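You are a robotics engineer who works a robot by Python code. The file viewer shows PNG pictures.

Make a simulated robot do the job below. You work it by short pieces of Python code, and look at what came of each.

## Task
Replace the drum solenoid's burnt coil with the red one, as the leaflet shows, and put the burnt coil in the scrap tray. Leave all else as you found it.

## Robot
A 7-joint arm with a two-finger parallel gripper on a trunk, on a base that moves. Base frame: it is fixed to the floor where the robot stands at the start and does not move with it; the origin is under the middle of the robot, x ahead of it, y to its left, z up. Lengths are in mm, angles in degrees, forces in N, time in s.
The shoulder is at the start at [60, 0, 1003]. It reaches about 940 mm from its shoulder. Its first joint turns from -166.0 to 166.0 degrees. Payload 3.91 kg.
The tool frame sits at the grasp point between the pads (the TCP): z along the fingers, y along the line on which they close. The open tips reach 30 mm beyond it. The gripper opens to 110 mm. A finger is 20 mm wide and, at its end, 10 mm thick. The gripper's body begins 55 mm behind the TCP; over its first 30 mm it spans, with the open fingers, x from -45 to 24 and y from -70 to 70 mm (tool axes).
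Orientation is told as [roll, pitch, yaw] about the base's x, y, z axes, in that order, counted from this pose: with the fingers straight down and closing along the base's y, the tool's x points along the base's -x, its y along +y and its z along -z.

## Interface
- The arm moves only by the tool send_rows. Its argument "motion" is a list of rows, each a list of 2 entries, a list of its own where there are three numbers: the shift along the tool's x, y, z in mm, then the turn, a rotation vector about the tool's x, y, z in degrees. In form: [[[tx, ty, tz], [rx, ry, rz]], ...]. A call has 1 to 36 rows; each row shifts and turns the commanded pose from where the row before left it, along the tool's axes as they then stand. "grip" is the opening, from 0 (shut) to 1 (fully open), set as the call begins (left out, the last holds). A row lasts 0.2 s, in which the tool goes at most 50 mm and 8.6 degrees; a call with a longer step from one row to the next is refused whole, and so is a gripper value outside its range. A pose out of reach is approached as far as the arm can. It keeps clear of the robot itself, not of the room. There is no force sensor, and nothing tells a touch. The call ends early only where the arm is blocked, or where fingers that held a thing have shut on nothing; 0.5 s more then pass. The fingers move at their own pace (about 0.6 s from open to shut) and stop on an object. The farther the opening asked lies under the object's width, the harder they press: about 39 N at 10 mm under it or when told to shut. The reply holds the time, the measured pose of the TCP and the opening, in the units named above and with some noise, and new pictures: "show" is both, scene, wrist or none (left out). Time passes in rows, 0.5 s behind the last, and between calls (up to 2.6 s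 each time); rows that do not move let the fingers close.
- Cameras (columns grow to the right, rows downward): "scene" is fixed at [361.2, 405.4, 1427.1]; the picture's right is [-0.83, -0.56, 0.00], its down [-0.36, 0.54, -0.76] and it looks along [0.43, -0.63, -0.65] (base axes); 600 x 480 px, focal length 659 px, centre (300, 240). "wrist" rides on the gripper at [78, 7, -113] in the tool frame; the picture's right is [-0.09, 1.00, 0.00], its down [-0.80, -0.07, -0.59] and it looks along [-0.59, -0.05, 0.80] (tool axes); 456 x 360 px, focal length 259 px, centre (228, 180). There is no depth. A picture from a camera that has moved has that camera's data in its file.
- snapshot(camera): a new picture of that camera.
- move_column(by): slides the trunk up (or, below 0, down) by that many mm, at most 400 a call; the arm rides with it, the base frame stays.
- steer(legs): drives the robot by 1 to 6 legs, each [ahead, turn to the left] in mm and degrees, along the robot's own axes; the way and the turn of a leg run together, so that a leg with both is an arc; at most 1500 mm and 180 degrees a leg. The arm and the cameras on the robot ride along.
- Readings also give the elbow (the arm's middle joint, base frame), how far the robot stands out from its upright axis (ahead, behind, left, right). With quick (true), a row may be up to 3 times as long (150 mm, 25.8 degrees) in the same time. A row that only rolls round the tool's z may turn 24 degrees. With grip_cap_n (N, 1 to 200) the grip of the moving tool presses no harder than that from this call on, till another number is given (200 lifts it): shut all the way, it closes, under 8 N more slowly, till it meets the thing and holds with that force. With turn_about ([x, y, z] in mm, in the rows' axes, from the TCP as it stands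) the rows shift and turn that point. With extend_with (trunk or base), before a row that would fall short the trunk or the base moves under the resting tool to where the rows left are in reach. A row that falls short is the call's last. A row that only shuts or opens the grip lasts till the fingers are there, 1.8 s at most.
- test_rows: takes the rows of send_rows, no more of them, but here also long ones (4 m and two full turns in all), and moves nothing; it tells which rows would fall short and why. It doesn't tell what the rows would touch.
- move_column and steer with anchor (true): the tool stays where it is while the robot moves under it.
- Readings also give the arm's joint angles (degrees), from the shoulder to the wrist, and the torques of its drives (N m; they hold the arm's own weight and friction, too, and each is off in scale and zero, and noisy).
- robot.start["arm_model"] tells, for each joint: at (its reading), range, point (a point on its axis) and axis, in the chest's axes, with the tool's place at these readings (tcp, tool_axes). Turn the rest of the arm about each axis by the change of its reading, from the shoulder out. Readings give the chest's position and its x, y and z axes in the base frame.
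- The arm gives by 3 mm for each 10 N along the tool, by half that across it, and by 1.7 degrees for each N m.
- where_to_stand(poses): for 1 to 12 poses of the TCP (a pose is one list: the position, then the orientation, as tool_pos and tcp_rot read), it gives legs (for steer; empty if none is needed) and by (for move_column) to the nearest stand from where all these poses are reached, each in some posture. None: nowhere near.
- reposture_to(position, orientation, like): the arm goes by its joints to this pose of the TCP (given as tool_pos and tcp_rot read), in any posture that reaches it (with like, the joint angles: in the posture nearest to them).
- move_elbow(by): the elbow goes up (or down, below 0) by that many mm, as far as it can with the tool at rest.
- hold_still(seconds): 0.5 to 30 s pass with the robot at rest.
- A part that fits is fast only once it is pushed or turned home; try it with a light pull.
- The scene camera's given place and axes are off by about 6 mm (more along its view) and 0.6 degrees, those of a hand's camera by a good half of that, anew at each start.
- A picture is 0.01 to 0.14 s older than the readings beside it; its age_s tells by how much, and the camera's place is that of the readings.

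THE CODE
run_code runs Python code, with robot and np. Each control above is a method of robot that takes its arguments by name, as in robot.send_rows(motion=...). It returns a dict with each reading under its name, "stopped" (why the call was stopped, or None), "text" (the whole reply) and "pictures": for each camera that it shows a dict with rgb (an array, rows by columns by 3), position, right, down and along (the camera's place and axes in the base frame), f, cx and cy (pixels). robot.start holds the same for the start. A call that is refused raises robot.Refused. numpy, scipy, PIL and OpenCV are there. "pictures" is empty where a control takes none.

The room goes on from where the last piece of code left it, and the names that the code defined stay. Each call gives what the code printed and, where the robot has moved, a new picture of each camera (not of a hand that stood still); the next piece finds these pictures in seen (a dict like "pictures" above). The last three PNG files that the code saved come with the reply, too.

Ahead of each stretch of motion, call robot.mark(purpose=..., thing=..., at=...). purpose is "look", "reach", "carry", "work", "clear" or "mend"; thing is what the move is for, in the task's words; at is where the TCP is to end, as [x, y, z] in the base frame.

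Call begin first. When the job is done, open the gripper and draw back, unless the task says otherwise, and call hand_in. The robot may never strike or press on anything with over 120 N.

Request:
begin()

```text
The code runs in /workdir/runs/start0.
clock: 0.0
tool_pos: [394.8, -274.7, 1018.8]
tcp_rot: [-0.1, 0.0, 0.0]
grip_width: 110.0
joint angles: [51.9, 11.8, 14.3, 109.1, -3.4, 59.5, -36.2]
joint torques: [0.2, -13.83, -1.14, -7.51, 0.01, 0.04, 0.17]
elbow: [139.0, -87.0, 1368.8]
trunk travel left (down, up): [-448.0, 162.0]
robot x, y, heading: [1.2, 1.1, 0.1]
stands out: [452.0, 250.0, 258.0, 345.0]
chest position: [-0.0, 1.1, 1003.4]
chest axes: [[1.0, 0.0, 0.0], [0.0, 1.0, 0.0], [0.0, 0.0, 1.0]]
at 0 s; pictures: scene, wrist
```

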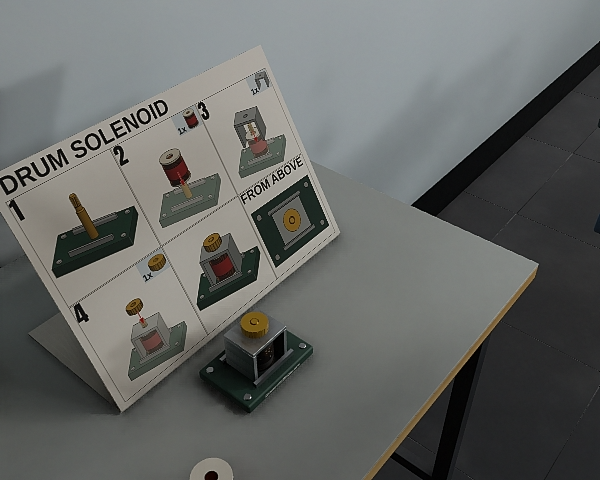

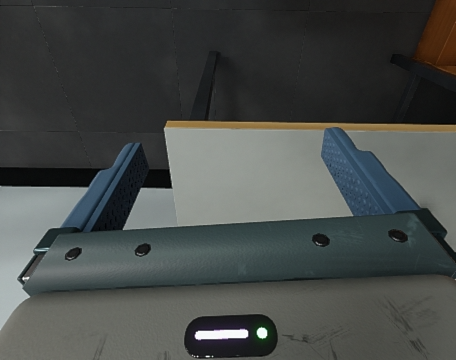

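```python
from PIL import Image
import cv2, json
s=robot.start
print({k:v for k,v in s.items() if k not in ('pictures',)})
for k,p in s['pictures'].items():
    print(k,{a:b for a,b in p.items() if a!='rgb'})
def crop(p,box,sc,name):
    im=Image.fromarray(p['rgb'] if isinstance(p,dict) else p).crop(box)
    im=im.resize((int(im.width*sc),int(im.height*sc)),Image.LANCZOS); im.save(name)
sc=s['pictures']['scene']
crop(sc,(0,30,350,420),3,'a.png')
crop(sc,(180,290,330,480),6,'b.png')
```

```text
{'stopped': None, 'text': 'clock: 0.0\ntool_pos: [394.8, -274.7, 1018.8]\ntcp_rot: [-0.1, 0.0, 0.0]\ngrip_width: 110.0\njoint angles: [51.9, 11.8, 14.3, 109.1, -3.4, 59.5, -36.2]\njoint torques: [0.2, -13.83, -1.14, -7.51, 0.01, 0.04, 0.17]\nelbow: [139.0, -87.0, 1368.8]\ntrunk travel left (down, up): [-448.0, 162.0]\nrobot x, y, heading: [1.2, 1.1, 0.1]\nstands out: [452.0, 250.0, 258.0, 345.0]\nchest position: [-0.0, 1.1, 1003.4]\nchest axes: [[1.0, 0.0, 0.0], [0.0, 1.0, 0.0], [0.0, 0.0, 1.0]]', 'clock': 0.0, 'tool_pos': [394.8, -274.7, 1018.8], 'tcp_rot': [-0.1, 0.0, 0.0], 'grip_width': 110.0, 'joint angles': [51.9, 11.8, 14.3, 109.1, -3.4, 59.5, -36.2], 'joint torques': [0.2, -13.83, -1.14, -7.51, 0.01, 0.04, 0.17], 'elbow': [139.0, -87.0, 1368.8], 'trunk travel left (down, up)': [-448.0, 162.0], 'robot x, y, heading': [1.2, 1.1, 0.1], 'stands out': [452.0, 250.0, 258.0, 345.0], 'chest position': [-0.0, 1.1, 1003.4], 'chest axes': [[1.0, 0.0, 0.0], [0.0, 1.0, 0.0], [0.0, 0.0, 1.0]], 'arm_model': {'at': [51.88, 11.78, 14.31, 109.14, -3.36, 59.48, -36.17], 'range': [[-164.0, 164.0], [-84.0, 118.0], [-147.0, 147.0], [2.0, 147.0], [-164.0, 164.0], [-115.0, 115.0], [-172.0, 172.0]], 'point': [[60.0, 0.0, -159.9], [60.0, 0.0, 0.1], [74.3, -18.3, 111.7], [137.3, -83.5, 364.6], [229.4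, -153.5, 340.2], [394.9, -274.5, 219.4], [394.9, -274.5, 149.4]], 'axis': [[0.0, 0.0, -1.0], [0.7868, 0.6173, 0.0], [0.126, -0.1606, 0.9789], [0.613, 0.7884, 0.0505], [0.6955, -0.5083, -0.5078], [0.59, 0.8074, 0.0], [0.0, 0.0, -1.0]], 'slides': [False, False, False, False, False, False, False], 'tcp': [394.9, -274.5, 14.4], 'tool_axes': [[-1.0, -0.0001, 0.0], [-0.0001, 1.0, 0.0], [0.0, 0.0, -1.0]]}}
scene {'position': array([ 361.2,  405.4, 1427.1]), 'right': array([-0.8294, -0.5586,  0.    ]), 'down': array([-0.3624,  0.5381, -0.761 ]), 'along': array([ 0.4251, -0.6312, -0.6487]), 'f': 659.4, 'cx': 300.0, 'cy': 240.0, 'age_s': 0.078}
wrist {'position': array([ 317.2, -268. , 1129.9]), 'right': array([0.0871, 0.9962, 0.0016]), 'down': array([ 0.8003, -0.071 ,  0.5954]), 'along': array([ 0.5932, -0.0507, -0.8035]), 'f': 258.6, 'cx': 228.0, 'cy': 180.0, 'age_s': 0.099}
at 0 s; pictures: a.png, b.png
```

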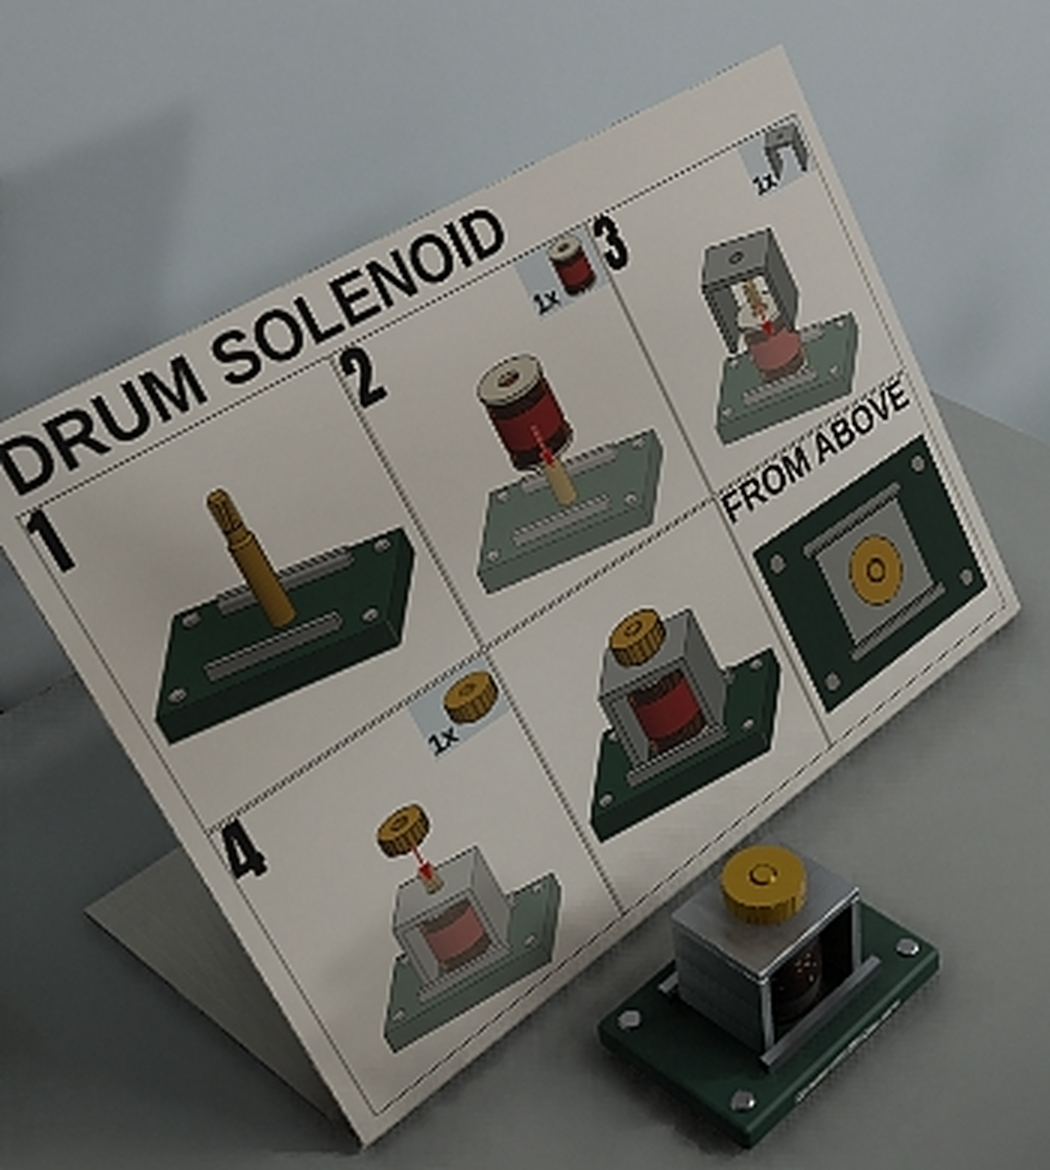

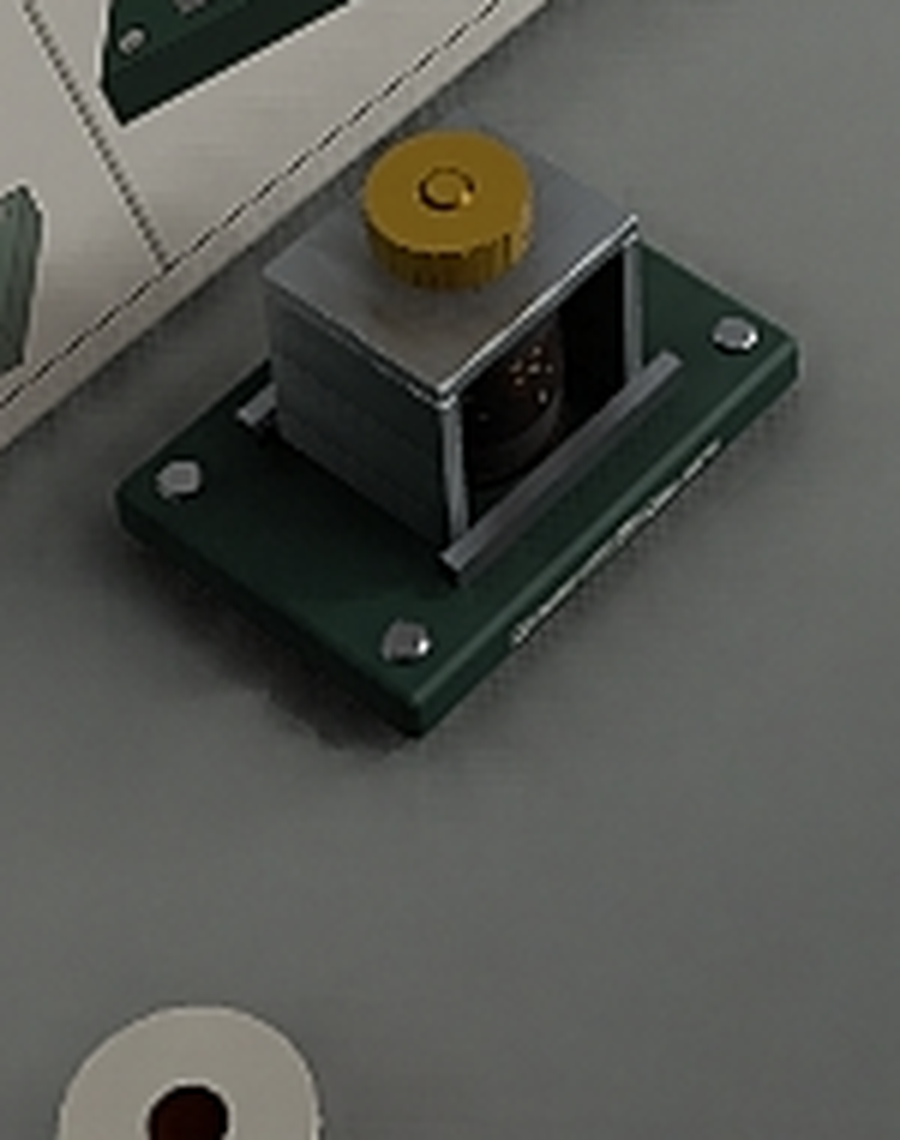

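```python
from scipy.spatial.transform import Rotation as Rot
def ray(p,u,v):
    d=np.array(p['along'])+np.array(p['right'])*(u-p['cx'])/p['f']+np.array(p['down'])*(v-p['cy'])/p['f']
    return np.array(p['position'],float), d/np.linalg.norm(d)
def onz(p,u,v,z):
    o,d=ray(p,u,v); return o+d*(z-o[2])/d[2]
def tri(obs):
    A=np.zeros((3,3));b=np.zeros(3)
    for p,u,v in obs:
        o,d=ray(p,u,v);M=np.eye(3)-np.outer(d,d);A+=M;b+=M@o
    x=np.linalg.solve(A,b)
    return x,[np.linalg.norm(np.cross(x-ray(p,u,v)[0],ray(p,u,v)[1])) for p,u,v in obs]
def proj(p,X):
    d=np.array(X,float)-p['position'];z=d@p['along']
    return np.stack([p['cx']+p['f']*(d@p['right'])/z,p['cy']+p['f']*(d@p['down'])/z],-1)
np.set_printoptions(precision=1,suppress=True)
w0=s['pictures']['wrist']
x,e=tri([(sc,538,264),(w0,164.5,126.5)]);print(x,e)
zt=x[2]
for n,(u,v) in dict(front=(364,478),basef=(250,413),baser=(313,353),basel=(199,377),leafL=(121,413),leafR=(340,234),leafback=(28,334),far=(313,162)).items():
    print(n,onz(sc,u,v,zt))
print(onz(w0,455,132,zt))
for h in (60,70,80,90): print(h,onz(sc,254.5,321.5,zt+h),onz(sc,211.5,477,zt+h-30))
# average a few
def avg(cam,n=8):
    ps=[robot.snapshot(camera=cam)['pictures'][cam] for i in range(n)]
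    p=dict(ps[-1]);p['rgb']=np.mean([q['rgb'].astype(float) for q in ps],0).round().astype(np.uint8)
    for k in ('position','right','down','along'): p[k]=np.mean([q[k] for q in ps],0)
    return p
r=robot.snapshot(camera='scene');print(r['text'])
```

```text
[ 469.7 -373.7  779.7] [np.float64(0.8735535132827889), np.float64(0.8735535132827353)]
front [511.1  61.  779.7]
basef [661.   63.8 779.7]
baser [649.2 -51.6 779.7]
basel [743.8  57.3 779.7]
leafL [784.9 147.2 779.7]
leafR [ 742.6 -270.4  779.7]
leafback [973.  128.3 779.7]
far [ 884.5 -412.5  779.7]
[517.2  53.2 779.7]
60 [707.2 -10.7 839.7] [633.1 162.5 809.7]
70 [701.3  -3.6 849.7] [628.7 166.4 819.7]
80 [695.4   3.5 859.7] [624.3 170.4 829.7]
90 [689.5  10.6 869.7] [619.9 174.3 839.7]
taken
at 0 s; pictures: none, as the robot has not moved
```

```python
S0=avg('scene',16)
print(np.abs(S0['rgb'].astype(int)-sc['rgb']).mean())
src=np.float32([[-14,173],[261,45],[340,234],[121,413]])
dst=np.float32([[0,0],[1400,0],[1400,990],[0,990]])
H=cv2.getPerspectiveTransform(src,dst)
im=cv2.warpPerspective(S0['rgb'],H,(1400,990),flags=cv2.INTER_CUBIC)
def gam(im,g=0.7): return (255*(im/255.)**g).astype(np.uint8)
Image.fromarray(gam(im)).save('a.png')
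crop(gam(S0['rgb'],0.6),(190,300,320,420),8,'b.png')
```

```text
0.5881550925925926
at 0 s; pictures: a.png, b.png
```

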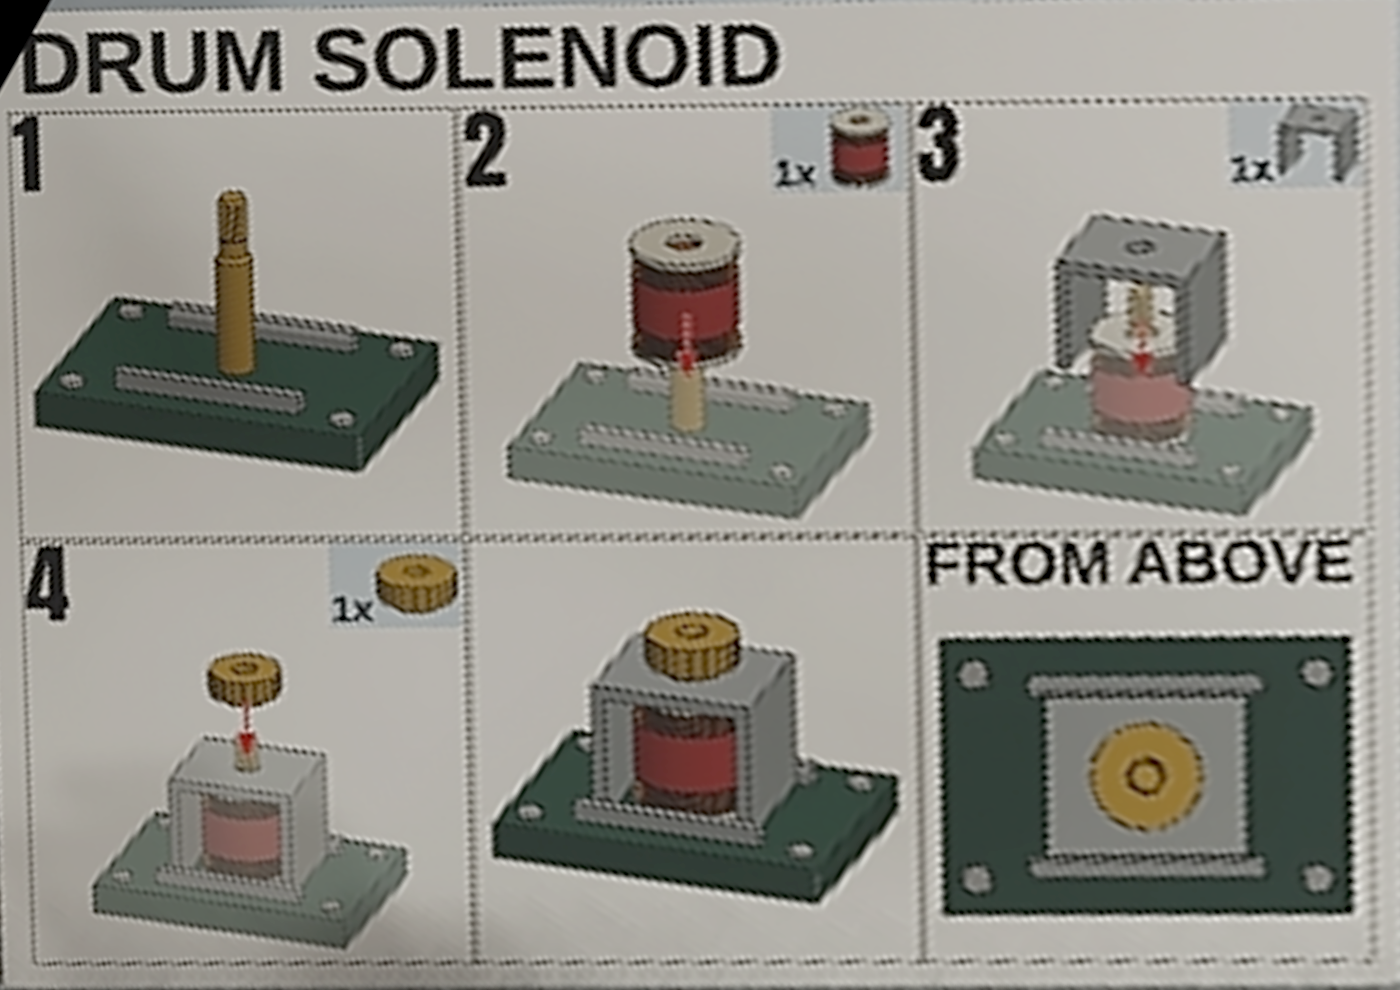

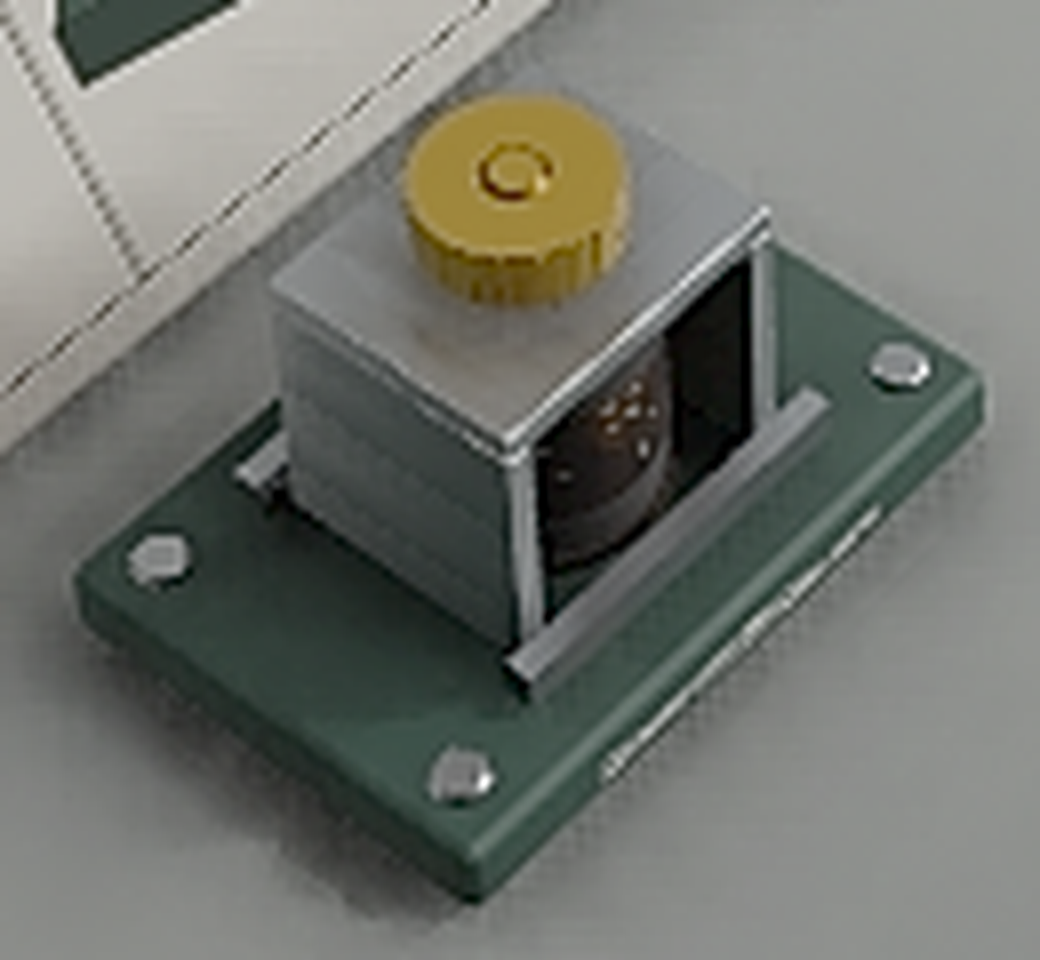

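```python
R0=np.diag([-1.,1,-1])
def Rof(rpy): return Rot.from_euler('xyz',rpy,degrees=True).as_matrix()@R0
def rpyof(R): return Rot.from_matrix(R@R0.T).as_euler('xyz',degrees=True)
cmd={'p':np.array([394.9,-274.5,1018.5]),'rpy':np.array([0.,0,0])}
LOG=[]
def rows_for(poses):
    p=cmd['p'].copy();R=Rof(cmd['rpy']);rows=[]
    for q,e in poses:
        Q=Rof(e)
        rows.append([list(map(float,R.T@(np.array(q)-p))),list(map(float,Rot.from_matrix(R.T@Q).as_rotvec(degrees=True)))])
        p=np.array(q,float);R=Q
    return rows
def path(wps,v=40,w=8,blend=0,ease=True):
    # wps: list of (pos,rpy); returns sampled poses with rounded corners and eased ends
    P=[np.r_[cmd['p'],cmd['rpy']]]+[np.r_[np.array(p,float),np.array(e,float)] for p,e in wps]
    pts=[P[0]]
    for i in range(1,len(P)-1):
        a,b,c=P[i-1],P[i],P[i+1]
        la=np.linalg.norm((b-a)[:3]);lc=np.linalg.norm((c-b)[:3])
        if blend>0 and la>1e-6 and lc>1e-6:
            s0=b+(a-b)*min(blend/la,.5);s1=b+(c-b)*min(blend/lc,.5)
            for t in np.linspace(0,1,12): pts.append((1-t)**2*s0+2*t*(1-t)*b+t*t*s1)
        else: pts.append(b)
    pts.append(P[-1]);pts=np.array(pts)
    d=np.diff(pts,axis=0);c=np.maximum(np.linalg.norm(d[:,:3],axis=1)/v,np.linalg.norm(d[:,3:],axis=1)/w)+1e-9
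    S=np.r_[0,np.cumsum(c)];T=S[-1]
    n=max(1,int(np.ceil(T-1e-6)))
    wt=np.ones(n)
    if ease and T>1.2:
        n=int(np.ceil(T+1));wt=np.ones(n);wt[0]=wt[-1]=.5
    ss=np.cumsum(wt)/wt.sum()*T
    out=np.stack([np.interp(ss,S,pts[:,k]) for k in range(6)],1)
    return [(o[:3],o[3:]) for o in out]
def rep(r):
    print('t',r['clock'],'stop',r['stopped'],'pos',r['tool_pos'],'rot',r['tcp_rot'],'grip',r['grip_width'],'| cmd',cmd['p'],cmd['rpy'],'d',np.array(r['tool_pos'])-cmd['p'])
    print('   q',r['joint angles'],'tau',r['joint torques'],'chest z',r['chest position'][2])
def send(poses,**kw):
    rows=rows_for(poses)
    r=robot.send_rows(motion=rows,**kw)
    cmd['p']=np.array(poses[-1][0],float);cmd['rpy']=np.array(poses[-1][1],float)
    LOG.append((cmd['p'].copy(),cmd['rpy'].copy(),{k:v for k,v in r.items() if k!='pictures'}))
    rep(r)
    if r['stopped']: print(r['text'])
    return r
def test(poses):
    print(robot.test_rows(motion=rows_for(poses))['text'])
# leaflet lean
o,d=ray(sc,261,45);n=np.array([.101,.995,0]);X=o+d*((np.array([742.6,-270.4,780])-o)@n)/(d@n);print('leaflet top',X)
ps=path([([550,40,1010],[0,0,-6])],v=45)
test(ps)
robot.mark(purpose='reach',thing='knurled nut of the drum solenoid',at=[550,40,1010])
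r=send(ps,grip=0.6)
W1=avg('wrist');S1=avg('scene')
crop(gam(W1['rgb']),(0,0,456,260),3,'a.png')
```

```text
leaflet top [ 891.6 -285.5 1040.6]
every row is in reach
t 2.4 stop None pos [551.0, 37.1, 1011.7] rot [-0.1, 0.1, -5.9] grip 65.5 | cmd [ 550.   40. 1010.] [ 0.  0. -6.] d [ 1.  -2.9  1.7]
   q [14.7, 21.4, 24.3, 98.0, -9.8, 62.8, 18.6] tau [0.52, -17.29, 0.64, -6.88, 0.14, -0.05, 0.13] chest z 1003.4
at 2 s; pictures: scene, wrist, a.png
```

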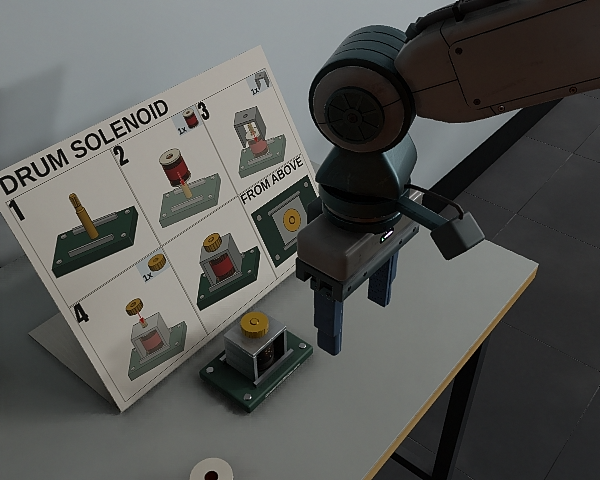

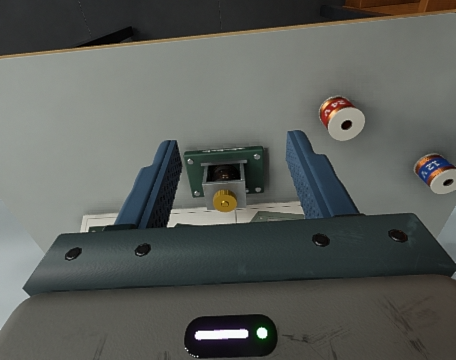

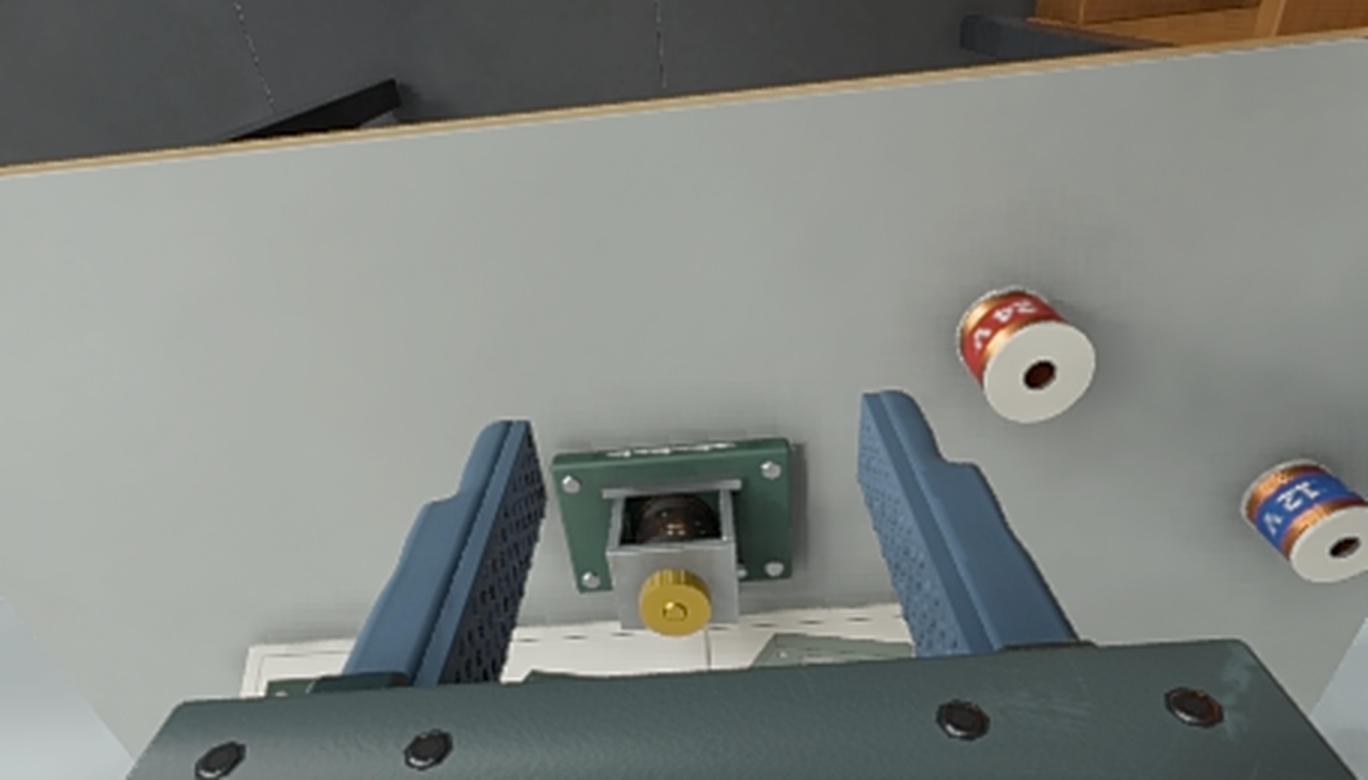

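```python
print({a:b for a,b in W1.items() if a!='rgb'})
def gridcrop(p,box,scl,name,g=0.7,pts=None,step=10):
    rgb=p['rgb'] if isinstance(p,dict) else p
    x0,y0,x1,y1=box
    im=cv2.resize(gam(rgb,g)[y0:y1,x0:x1],None,fx=scl,fy=scl,interpolation=cv2.INTER_CUBIC).copy()
    # coordinates: pixel edges (pixel i covers i..i+1)
    for x in range((x0//step+1)*step,x1,step):
        cv2.line(im,(int((x-x0)*scl),0),(int((x-x0)*scl),8),(255,255,0),1);cv2.putText(im,str(x),(int((x-x0)*scl)-12,20),0,.4,(255,255,0),1)
    for y in range((y0//step+1)*step,y1,step):
        cv2.line(im,(0,int((y-y0)*scl)),(8,int((y-y0)*scl)),(255,255,0),1);cv2.putText(im,str(y),(10,int((y-y0)*scl)+4),0,.4,(255,255,0),1)
    if pts is not None:
        for u,v in pts: cv2.circle(im,(int(round((u-x0)*scl)),int(round((v-y0)*scl))),1,(255,0,255),-1)
    Image.fromarray(im).save(name)
gridcrop(W1,(175,135,275,220),10,'a.png')
gridcrop(S0,(195,305,320,415),8,'b.png')
gridcrop(W1,(305,85,380,150),10,'c.png')
print(robot.snapshot(camera='wrist').keys())
```

```text
{'position': array([ 473.3,   50.5, 1123.8]), 'right': array([ 0.2,  1. , -0. ]), 'down': array([ 0.8, -0.2,  0.6]), 'along': array([ 0.6, -0.1, -0.8]), 'f': 258.6, 'cx': 228.0, 'cy': 180.0, 'age_s': 0.085}
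dict_keys(['stopped', 'text', 'taken', 'pictures'])
at 2 s; pictures: a.png, b.png, c.png
```

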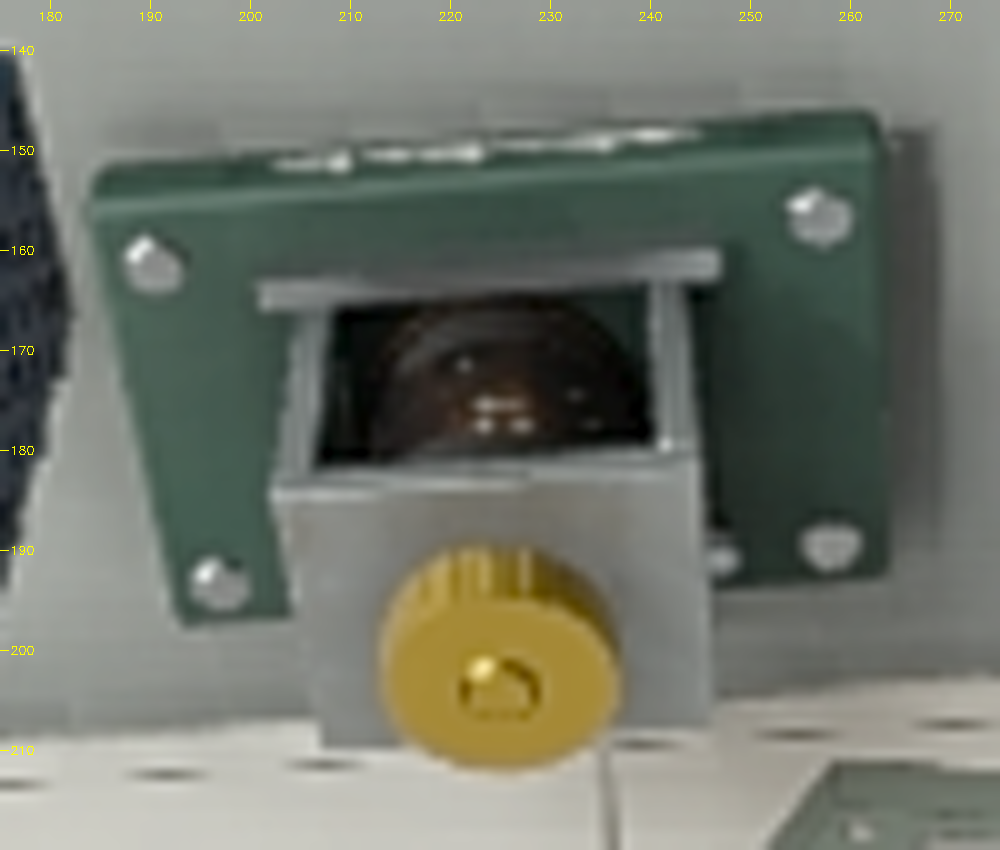

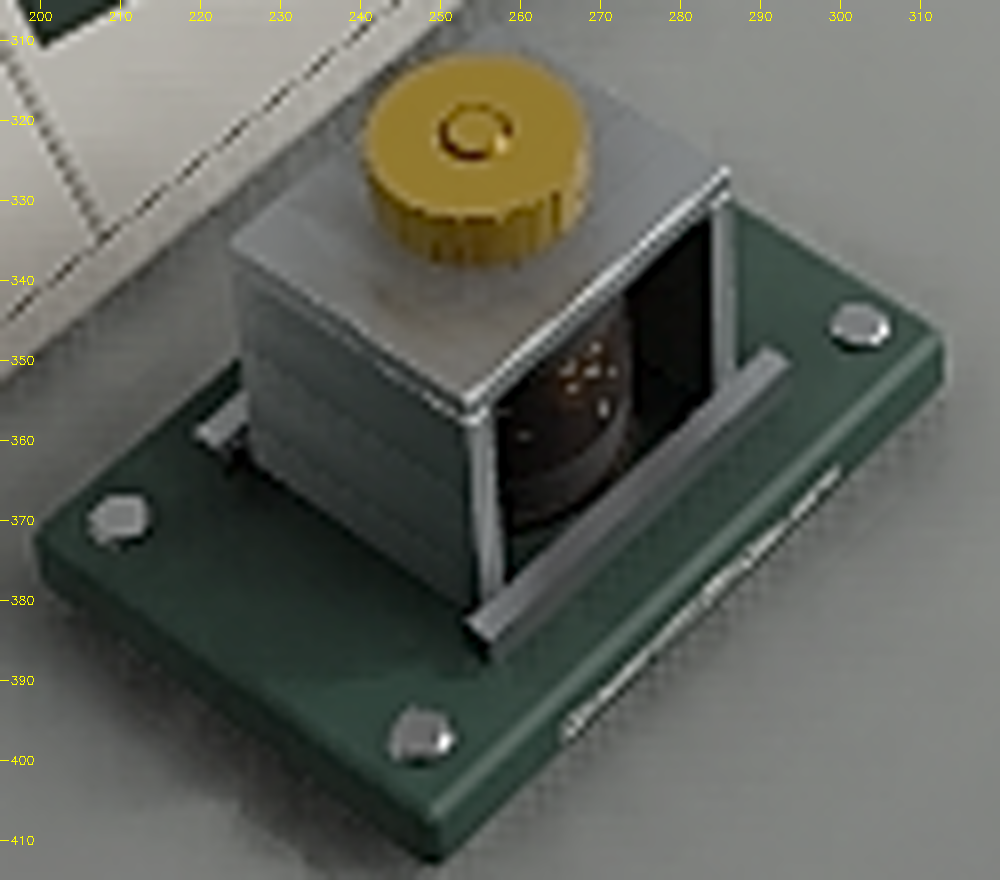

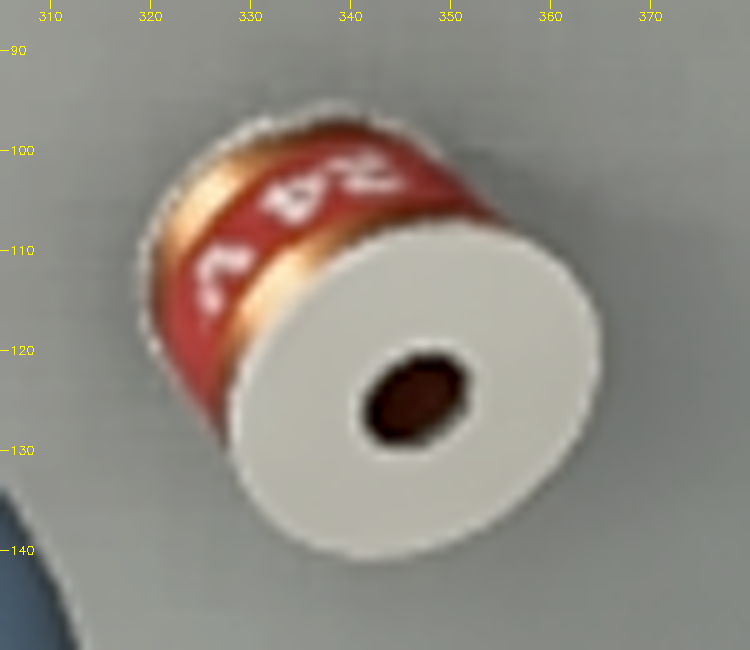

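```python
F={'nut':[(254.6,321.8),(225.0,203.0)],
'sFL':[(247.6,396.4),(257.3,157.0)],'sFR':[(302.4,345.3),(190.5,161.9)],'sBL':[(209.8,369.5),(258.1,189.7)],
'yFL':[(253.6,355.6),(245.4,181.6)],'yFR':[(286.6,326.3),(202.0,184.8)],'yBL':[(223.6,335.4),(246.2,207.5)],
'rFL':[(256.5,385.3),(247.0,160.8)],'rFR':[(293.6,350.4),(200.8,164.4)],
'red':[(211.4,477.0),(346.6,124.9)]}
T={}
for k,(a,b) in F.items():
    T[k],e=tri([(S0,*a),(W1,*b)]);print(k,T[k],np.round(e,2))
d=T['sFL']-T['sFR'];print(np.linalg.norm(d),np.degrees(np.arctan2(-d[0],d[1])))
d=T['yFL']-T['yFR'];print(np.linalg.norm(d),np.degrees(np.arctan2(-d[0],d[1])))
d=T['yBL']-T['yFL'];print(np.linalg.norm(d),np.degrees(np.arctan2(d[1],d[0])))
print('blue',onz(W1,448,182,T['red'][2]))
for uv in [(455,12),(455,215),(440,235),(0,57),(0,200)]: print(uv,onz(W1,*uv,780))
gridcrop(S1,(295,230,415,365),8,'a.png')
gridcrop(W1,(110,120,340,240),6,'b.png')
```

```text
nut [696.7   3.  861.9] [2.8 2.8]
sFL [672.7  55.  797.4] [3.6 3.6]
sFR [661.7 -43.  798.9] [3.2 3.2]
sBL [733.8  48.9 797.6] [3.6 3.6]
yFL [676.2  34.4 847.7] [3.6 3.6]
yFR [670.8 -23.3 847. ] [3.6 3.6]
yBL [723.8  28.6 846.2] [3.5 3.5]
rFL [671.5  39.7 803.5] [4.4 4.4]
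rFR [664.9 -27.6 803.6] [4.2 4.2]
red [630.  167.9 826. ] [3.6 3.6]
98.54654605340394 -6.410013420193404
57.97177711167789 -5.273117718432332
48.02513398932794 -6.973251057134261
blue [753.2 317.8 826. ]
(455, 12) [542.2 294.7 780. ]
(455, 215) [880.4 394.6 780. ]
(440, 235) [933.3 383.1 780. ]
(0, 57) [ 485.4 -236.7  780. ]
(0, 200) [ 688.8 -399.9  780. ]
at 2 s; pictures: a.png, b.png
```

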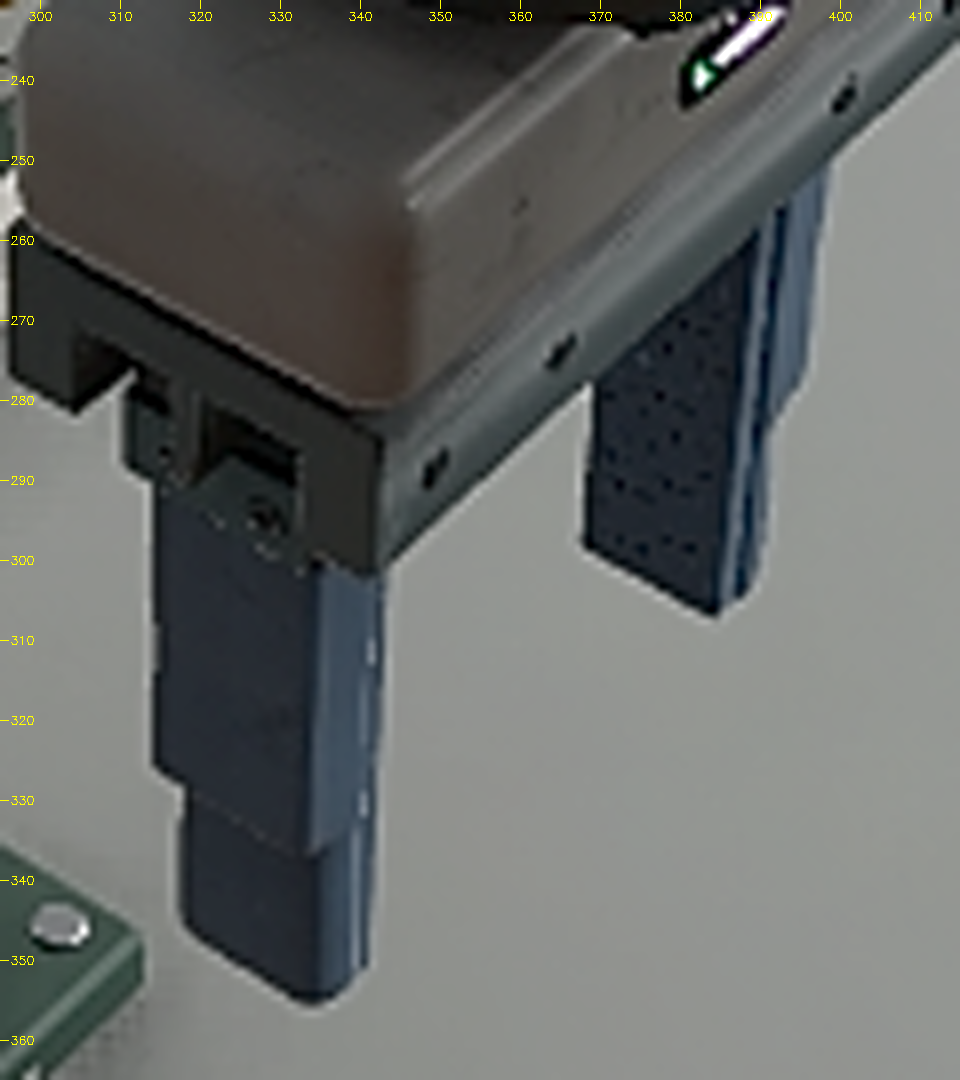

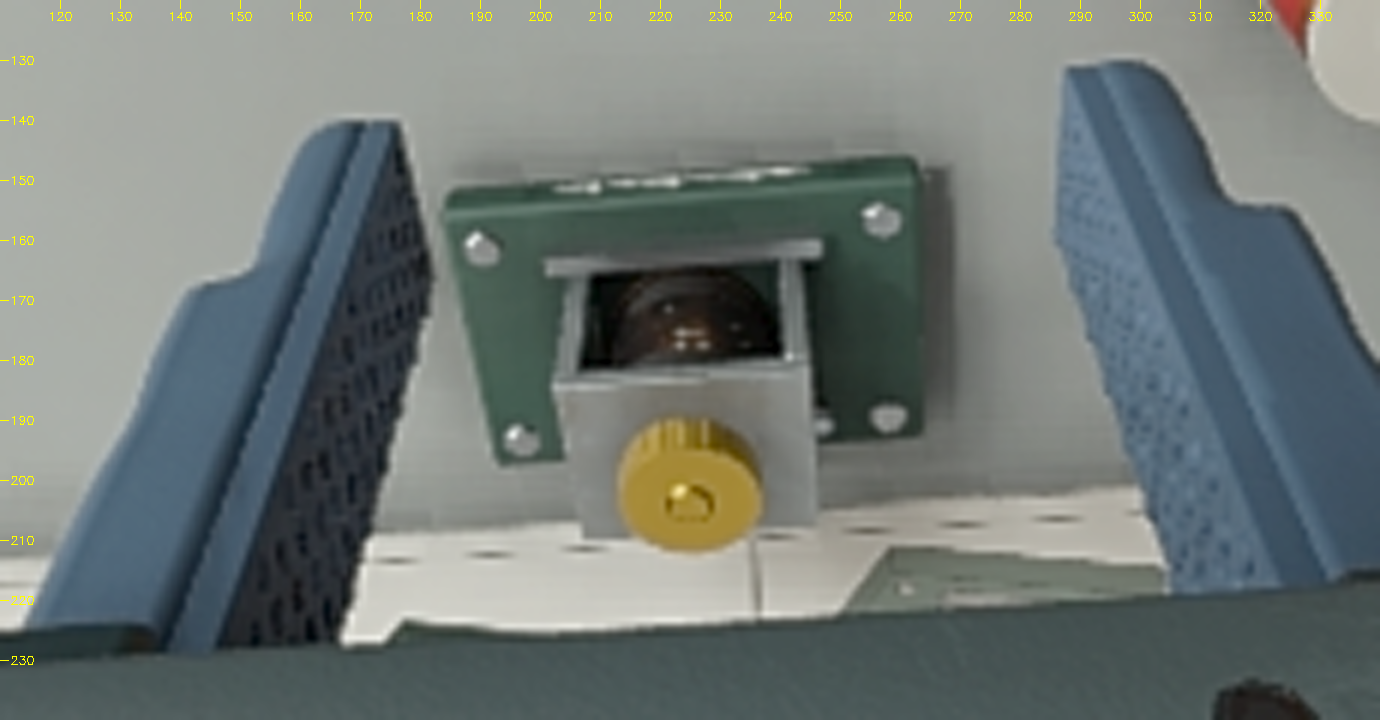

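```python
np.set_printoptions(precision=4,suppress=True)
for i in range(4):
    p=robot.snapshot(camera='wrist')['pictures']['wrist'];print(p['position'],p['right'],p['along'])
def camR(p): return np.stack([p['right'],p['down'],p['along']],1)
for p,rr in ((w0,s),(W1,r)):
    R=Rof(rr['tcp_rot']);print(R.T@(p['position']-rr['tool_pos']));print(R.T@camR(p))
am=s['arm_model']
def fk(q,chest,axes=None):
    M=np.eye(4)
    for i in range(7):
        a=np.array(am['axis'][i]);a/=np.linalg.norm(a);pt=np.array(am['point'][i]);Ri=Rot.from_rotvec(a*np.radians(q[i]-am['at'][i])).as_matrix()
        Ti=np.eye(4);Ti[:3,:3]=Ri;Ti[:3,3]=pt-Ri@pt;M=M@Ti
    return M[:3,:3]@am['tcp']+M[:3,3]+chest, M[:3,:3]@np.array(am['tool_axes']).T
print(fk(r['joint angles'],r['chest position'])[0], r['text'])
np.set_printoptions(precision=2,suppress=True)
R=Rof(r['tcp_rot']);P=np.array(r['tool_pos'])
for x in (10,-10):
  for y in (33,-33):
    X=P+R@[x,y,30];print(x,y,proj(W1,X),proj(S1,X))
gridcrop(w0,(100,125,170,200),10,'a.png')
gridcrop(w0,(305,115,375,190),10,'b.png')
```

```text
[ 473.3   50.5 1123.8] [ 0.1921  0.9814 -0.0012] [ 0.583  -0.115  -0.8043]
[ 473.3   50.5 1123.8] [ 0.1921  0.9814 -0.0012] [ 0.583  -0.115  -0.8043]
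[ 473.3   50.5 1123.8] [ 0.1921  0.9814 -0.0012] [ 0.583  -0.115  -0.8043]
[ 473.3   50.5 1123.8] [ 0.1921  0.9814 -0.0012] [ 0.583  -0.115  -0.8043]
[  77.6       6.5061 -111.1115]
[[-0.0871 -0.8003 -0.5932]
 [ 0.9962 -0.072  -0.0493]
 [-0.0033 -0.5953  0.8036]]
[  78.8614    5.1466 -111.9717]
[[-0.0902 -0.8001 -0.5931]
 [ 0.9959 -0.0729 -0.0531]
 [-0.0007 -0.5955  0.8034]]
[ 550.1692   37.7425 1012.2497] clock: 2.4
tool_pos: [551.0, 37.1, 1011.7]
tcp_rot: [-0.1, 0.1, -5.9]
grip_width: 65.5
joint angles: [14.7, 21.4, 24.3, 98.0, -9.8, 62.8, 18.6]
joint torques: [0.52, -17.29, 0.64, -6.88, 0.14, -0.05, 0.13]
elbow: [229.9, -29.3, 1342.4]
joints allow a turn about the tool's z of: [170.0, -230.0]
trunk travel left (down, up): [-448.0, 162.0]
robot x, y, heading: [1.2, 1.1, 0.1]
stands out: [600.0, 250.0, 258.0, 258.0]
chest position: [-0.1, 1.1, 1003.4]
chest axes: [[1.0, 0.0, 0.0001], [0.0, 1.0, 0.0], [-0.0001, 0.0, 1.0]]
10 33 [285.06 126.95] [339.83 345.65]
10 -33 [175.46 136.06] [382.59 303.8 ]
-10 33 [283.79 155.79] [321.95 334.59]
-10 -33 [181.92 163.66] [365.14 294.08]
at 2 s; pictures: a.png, b.png
```

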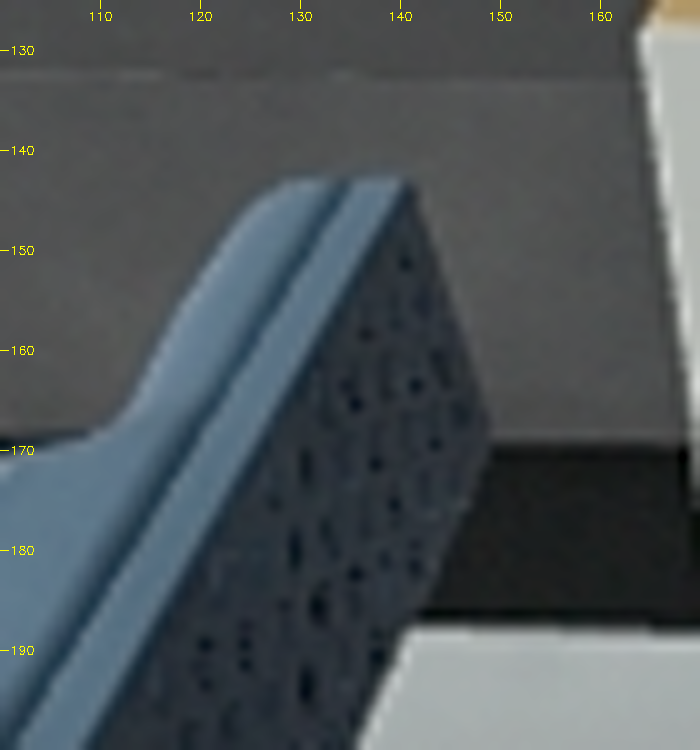

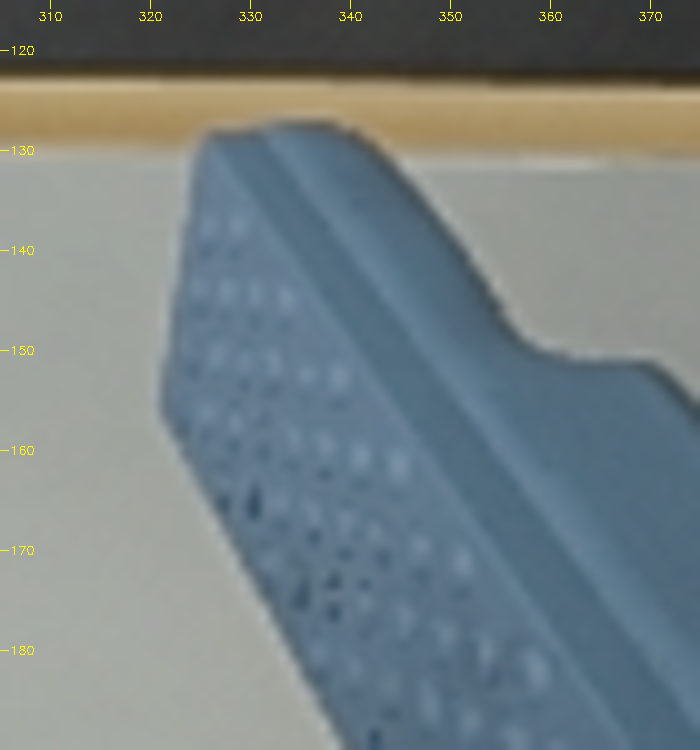

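```python
from scipy.optimize import least_squares
MP=np.array([78.,6.7,-112.6])
MR=Rot.from_matrix((Rof([0,0,0]).T@camR(w0)+Rof([0,0,-6]).T@camR(W1))/2).as_matrix()
def tool_from_cam(p):
    R=Rot.from_matrix(camR(p)).as_matrix()@MR.T
    return p['position']-R@MP,R
V={'0':tool_from_cam(w0),'1':tool_from_cam(W1)}
for k,(P,R) in V.items(): print(k,P,rpyof(R))
OBS=[]  # (cam,view,name,uv,sigma)
for k,(a,b) in F.items():
    sg=.8 if k[0] in 'ry' else .4
    OBS+= [('s','0',k,a,sg),('w','1',k,b,sg)]
OBS+=[('s','0','corner',(538.5,264.5),1.),('w','0','corner',(163.6,127.8),1.)]
T['corner']=np.array([470,-374,780.])
TOBS=[('w','0',1,-55,(141.0,142.6)),('w','0',-1,-55,(149.2,168.0)),('w','0',1,55,(324.9,128.2)),('w','0',-1,55,(320.9,156.0)),
('w','1',1,-33,(176.3,140.0)),('w','1',-1,-33,(182.5,166.5)),('w','1',1,33,(287.5,131.0)),('w','1',-1,33,(285.7,159.5)),
('s','1',1,-33,(384.7,307.2)),('s','1',-1,-33,(367.8,298.0)),('s','1',1,33,(341.2,350.5))]
CAL={'x':np.zeros(18)}
def mk(pos,R,f,cx,cy,k1=0): return dict(position=pos,right=R[:,0],down=R[:,1],along=R[:,2],f=f,cx=cx,cy=cy,k1=k1)
SR=Rot.from_matrix(camR(sc)).as_matrix()
def scam(x=None):
    x=CAL['x'] if x is None else x
    return mk(sc['position']+SR@x[0:3],SR@Rot.from_rotvec(x[3:6],degrees=True).as_matrix(),sc['f']*(1+x[14]/100),300,240,x[16]/100)
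def wcam(P,R,x=None):
    x=CAL['x'] if x is None else x
    return mk(P+R@(MP+MR@x[6:9]),R@MR@Rot.from_rotvec(x[9:12],degrees=True).as_matrix(),w0['f']*(1+x[15]/100),228,180,x[17]/100)
def proj(p,X):
    d=np.array(X,float)-p['position'];z=d@p['along'];a=(d@p['right'])/z;b=(d@p['down'])/z
    k=1+p.get('k1',0)*(a*a+b*b)
    return np.stack([p['cx']+p['f']*a*k,p['cy']+p['f']*b*k],-1)
def ray(p,u,v):
    a0=(u-p['cx'])/p['f'];b0=(v-p['cy'])/p['f'];a,b=a0,b0
    for i in range(6):
        k=1+p.get('k1',0)*(a*a+b*b);a,b=a0/k,b0/k
    d=p['along']+p['right']*a+p['down']*b
    return np.array(p['position'],float),d/np.linalg.norm(d)
def bundle(verbose=True,fs=.3,ks=.5):
    names=sorted({o[2] for o in OBS});vs=sorted(V)
    def unpack(z):
        pts={n:z[18+3*i:21+3*i] for i,n in enumerate(names)};o=18+3*len(names)
        vp={v:(V[v][0]+z[o+6*i:o+6*i+3],Rot.from_rotvec(z[o+6*i+3:o+6*i+6],degrees=True).as_matrix()@V[v][1]) for i,v in enumerate(vs)}
        return z[:18],pts,vp,z[o:]
    def res(z):
        x,pts,vp,dv=unpack(z);S=scam(x);Wc={v:wcam(*vp[v],x) for v in vs};out=[]
        for c,v,n,uv,sg in OBS: out.append((proj(S if c=='s' else Wc[v],pts[n])-uv)/sg)
        for c,v,sx,y,uv in TOBS:
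            X=vp[v][0]+vp[v][1]@[sx*(10+x[12]),y,30+x[13]]
            out.append((proj(S if c=='s' else Wc[v],X)-uv)/.5)
        out.append(x/np.array([4,4,8,.5,.5,.5,2.5,2.5,4,.3,.3,.3,.7,.4,fs,fs,ks,ks]))
        out.append(dv/np.tile([.6,.6,.6,.1,.1,.1],len(vs)))
        out.append([(pts['sFL'][2]-pts[k][2])/.2 for k in ('sFR','sBL','sBR') if k in pts])
        return np.concatenate(out)
    z0=np.r_[CAL['x'],np.concatenate([T[n] for n in names]),np.zeros(6*len(vs))]
    sol=least_squares(res,z0,loss='soft_l1',f_scale=2)
    x,pts,vp,dv=unpack(sol.x);CAL['x']=x.copy();T.update({k:v.copy() for k,v in pts.items()});CAL['vp']=vp
    sd=np.sqrt(np.diag(np.linalg.inv(sol.jac.T@sol.jac)))
    if verbose:
        print('cost',2*sol.cost,len(sol.fun)-len(z0));print(x);print(sd[:18])
        for i,n in enumerate(names): print(n,pts[n],sd[18+3*i:21+3*i])
        for i,v in enumerate(vs): print('view',v,dv[6*i:6*i+6])
        rr=sol.fun[:2*(len(OBS)+len(TOBS))].reshape(-1,2)
        for o,e in zip(OBS+TOBS,rr):
            if np.abs(e).max()>1.8: print('  big',o,e)
bundle()
```

```text
0 [ 395.3  -274.5  1017.36] [ 0.07 -0.05  0.04]
1 [ 550.05   35.5  1011.14] [-0.07  0.05 -6.04]
cost 15.966110893770994 35
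[ 0.99 -2.29 10.38  0.05 -0.01  0.24 -2.17 -2.9   1.58  0.05 -0.13 -0.14
 -0.44 -0.05  0.07 -0.03 -0.   -0.  ]
[2.67 2.78 5.27 0.24 0.26 0.22 0.82 0.69 0.69 0.23 0.26 0.13 0.12 0.4
 0.3  0.29 0.5  0.5 ]
corner [ 472.35 -379.91  774.14] [2.23 2.78 4.37]
nut [696.54  -0.59 861.03] [2.61 1.48 3.18]
rFL [670.13  36.35 804.73] [2.86 1.74 4.55]
rFR [664.21 -30.65 803.79] [3.2  2.62 5.35]
red [628.61 163.14 828.48] [2.01 1.43 3.46]
sBL [732.12  45.36 798.83] [3.22 1.45 4.01]
sFL [671.48  51.41 798.85] [2.52 1.33 4.01]
sFR [661.37 -46.2  798.85] [2.48 2.03 4.02]
yBL [723.1   24.96 845.74] [3.37 1.77 4.03]
yFL [675.27  31.05 847.99] [2.69 1.59 3.74]
yFR [670.76 -26.8  846.05] [2.99 2.3  4.36]
view 0 [ 0.05 -0.02  0.03 -0.   -0.01  0.  ]
view 1 [-0.07  0.09 -0.03 -0.01  0.   -0.01]
at 2 s; pictures: none, as the robot has not moved
```

```python
ps=path([([696.5,0,918],[0,0,-96])],v=40,w=8.3)
test(ps)
robot.mark(purpose='reach',thing='knurled nut of the drum solenoid',at=[696.5,0,918])
r=send(ps,grip=0.5)
PIC={'1':(W1,S1),'0':(w0,S0)}
def take(k,n=6):
    W=avg('wrist',n);S=avg('scene',n);PIC[k]=(W,S);P,R=tool_from_cam(W)
    print('view',k,'tool',P,rpyof(R),'minus cmd',P-cmd['p'],rpyof(R)-cmd['rpy'])
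    return W,S,P,R
W,S,P,R=take('2');V['2']=(P,R)
pts=[proj(wcam(P,R),T[k]) for k in T]
gridcrop(W,(150,50,320,200),6,'a.png',pts=pts)
gridcrop(S,(195,240,320,400),6,'b.png',pts=[proj(scam(),P+R@[a*9.6,b*27.5,30]) for a in (1,-1) for b in (1,-1)])
```

```text
every row is in reach
t 5.2 stop None pos [696.4, 0.1, 915.8] rot [-0.2, 0.1, -96.0] grip 54.5 | cmd [696.5   0.  918. ] [  0.   0. -96.] d [-0.1  0.1 -2.2]
   q [1.2, 47.1, 2.2, 67.8, -1.6, 65.4, 97.0] tau [0.23, -26.04, -1.48, -7.69, -0.01, 0.07, 0.15] chest z 1003.6
view 2 tool [697.72  -0.12 916.77] [ -0.25   0.2  -96.09] minus cmd [ 1.22 -0.12 -1.23] [-0.25  0.2  -0.09]
at 5 s; pictures: scene, wrist, a.png, b.png
```

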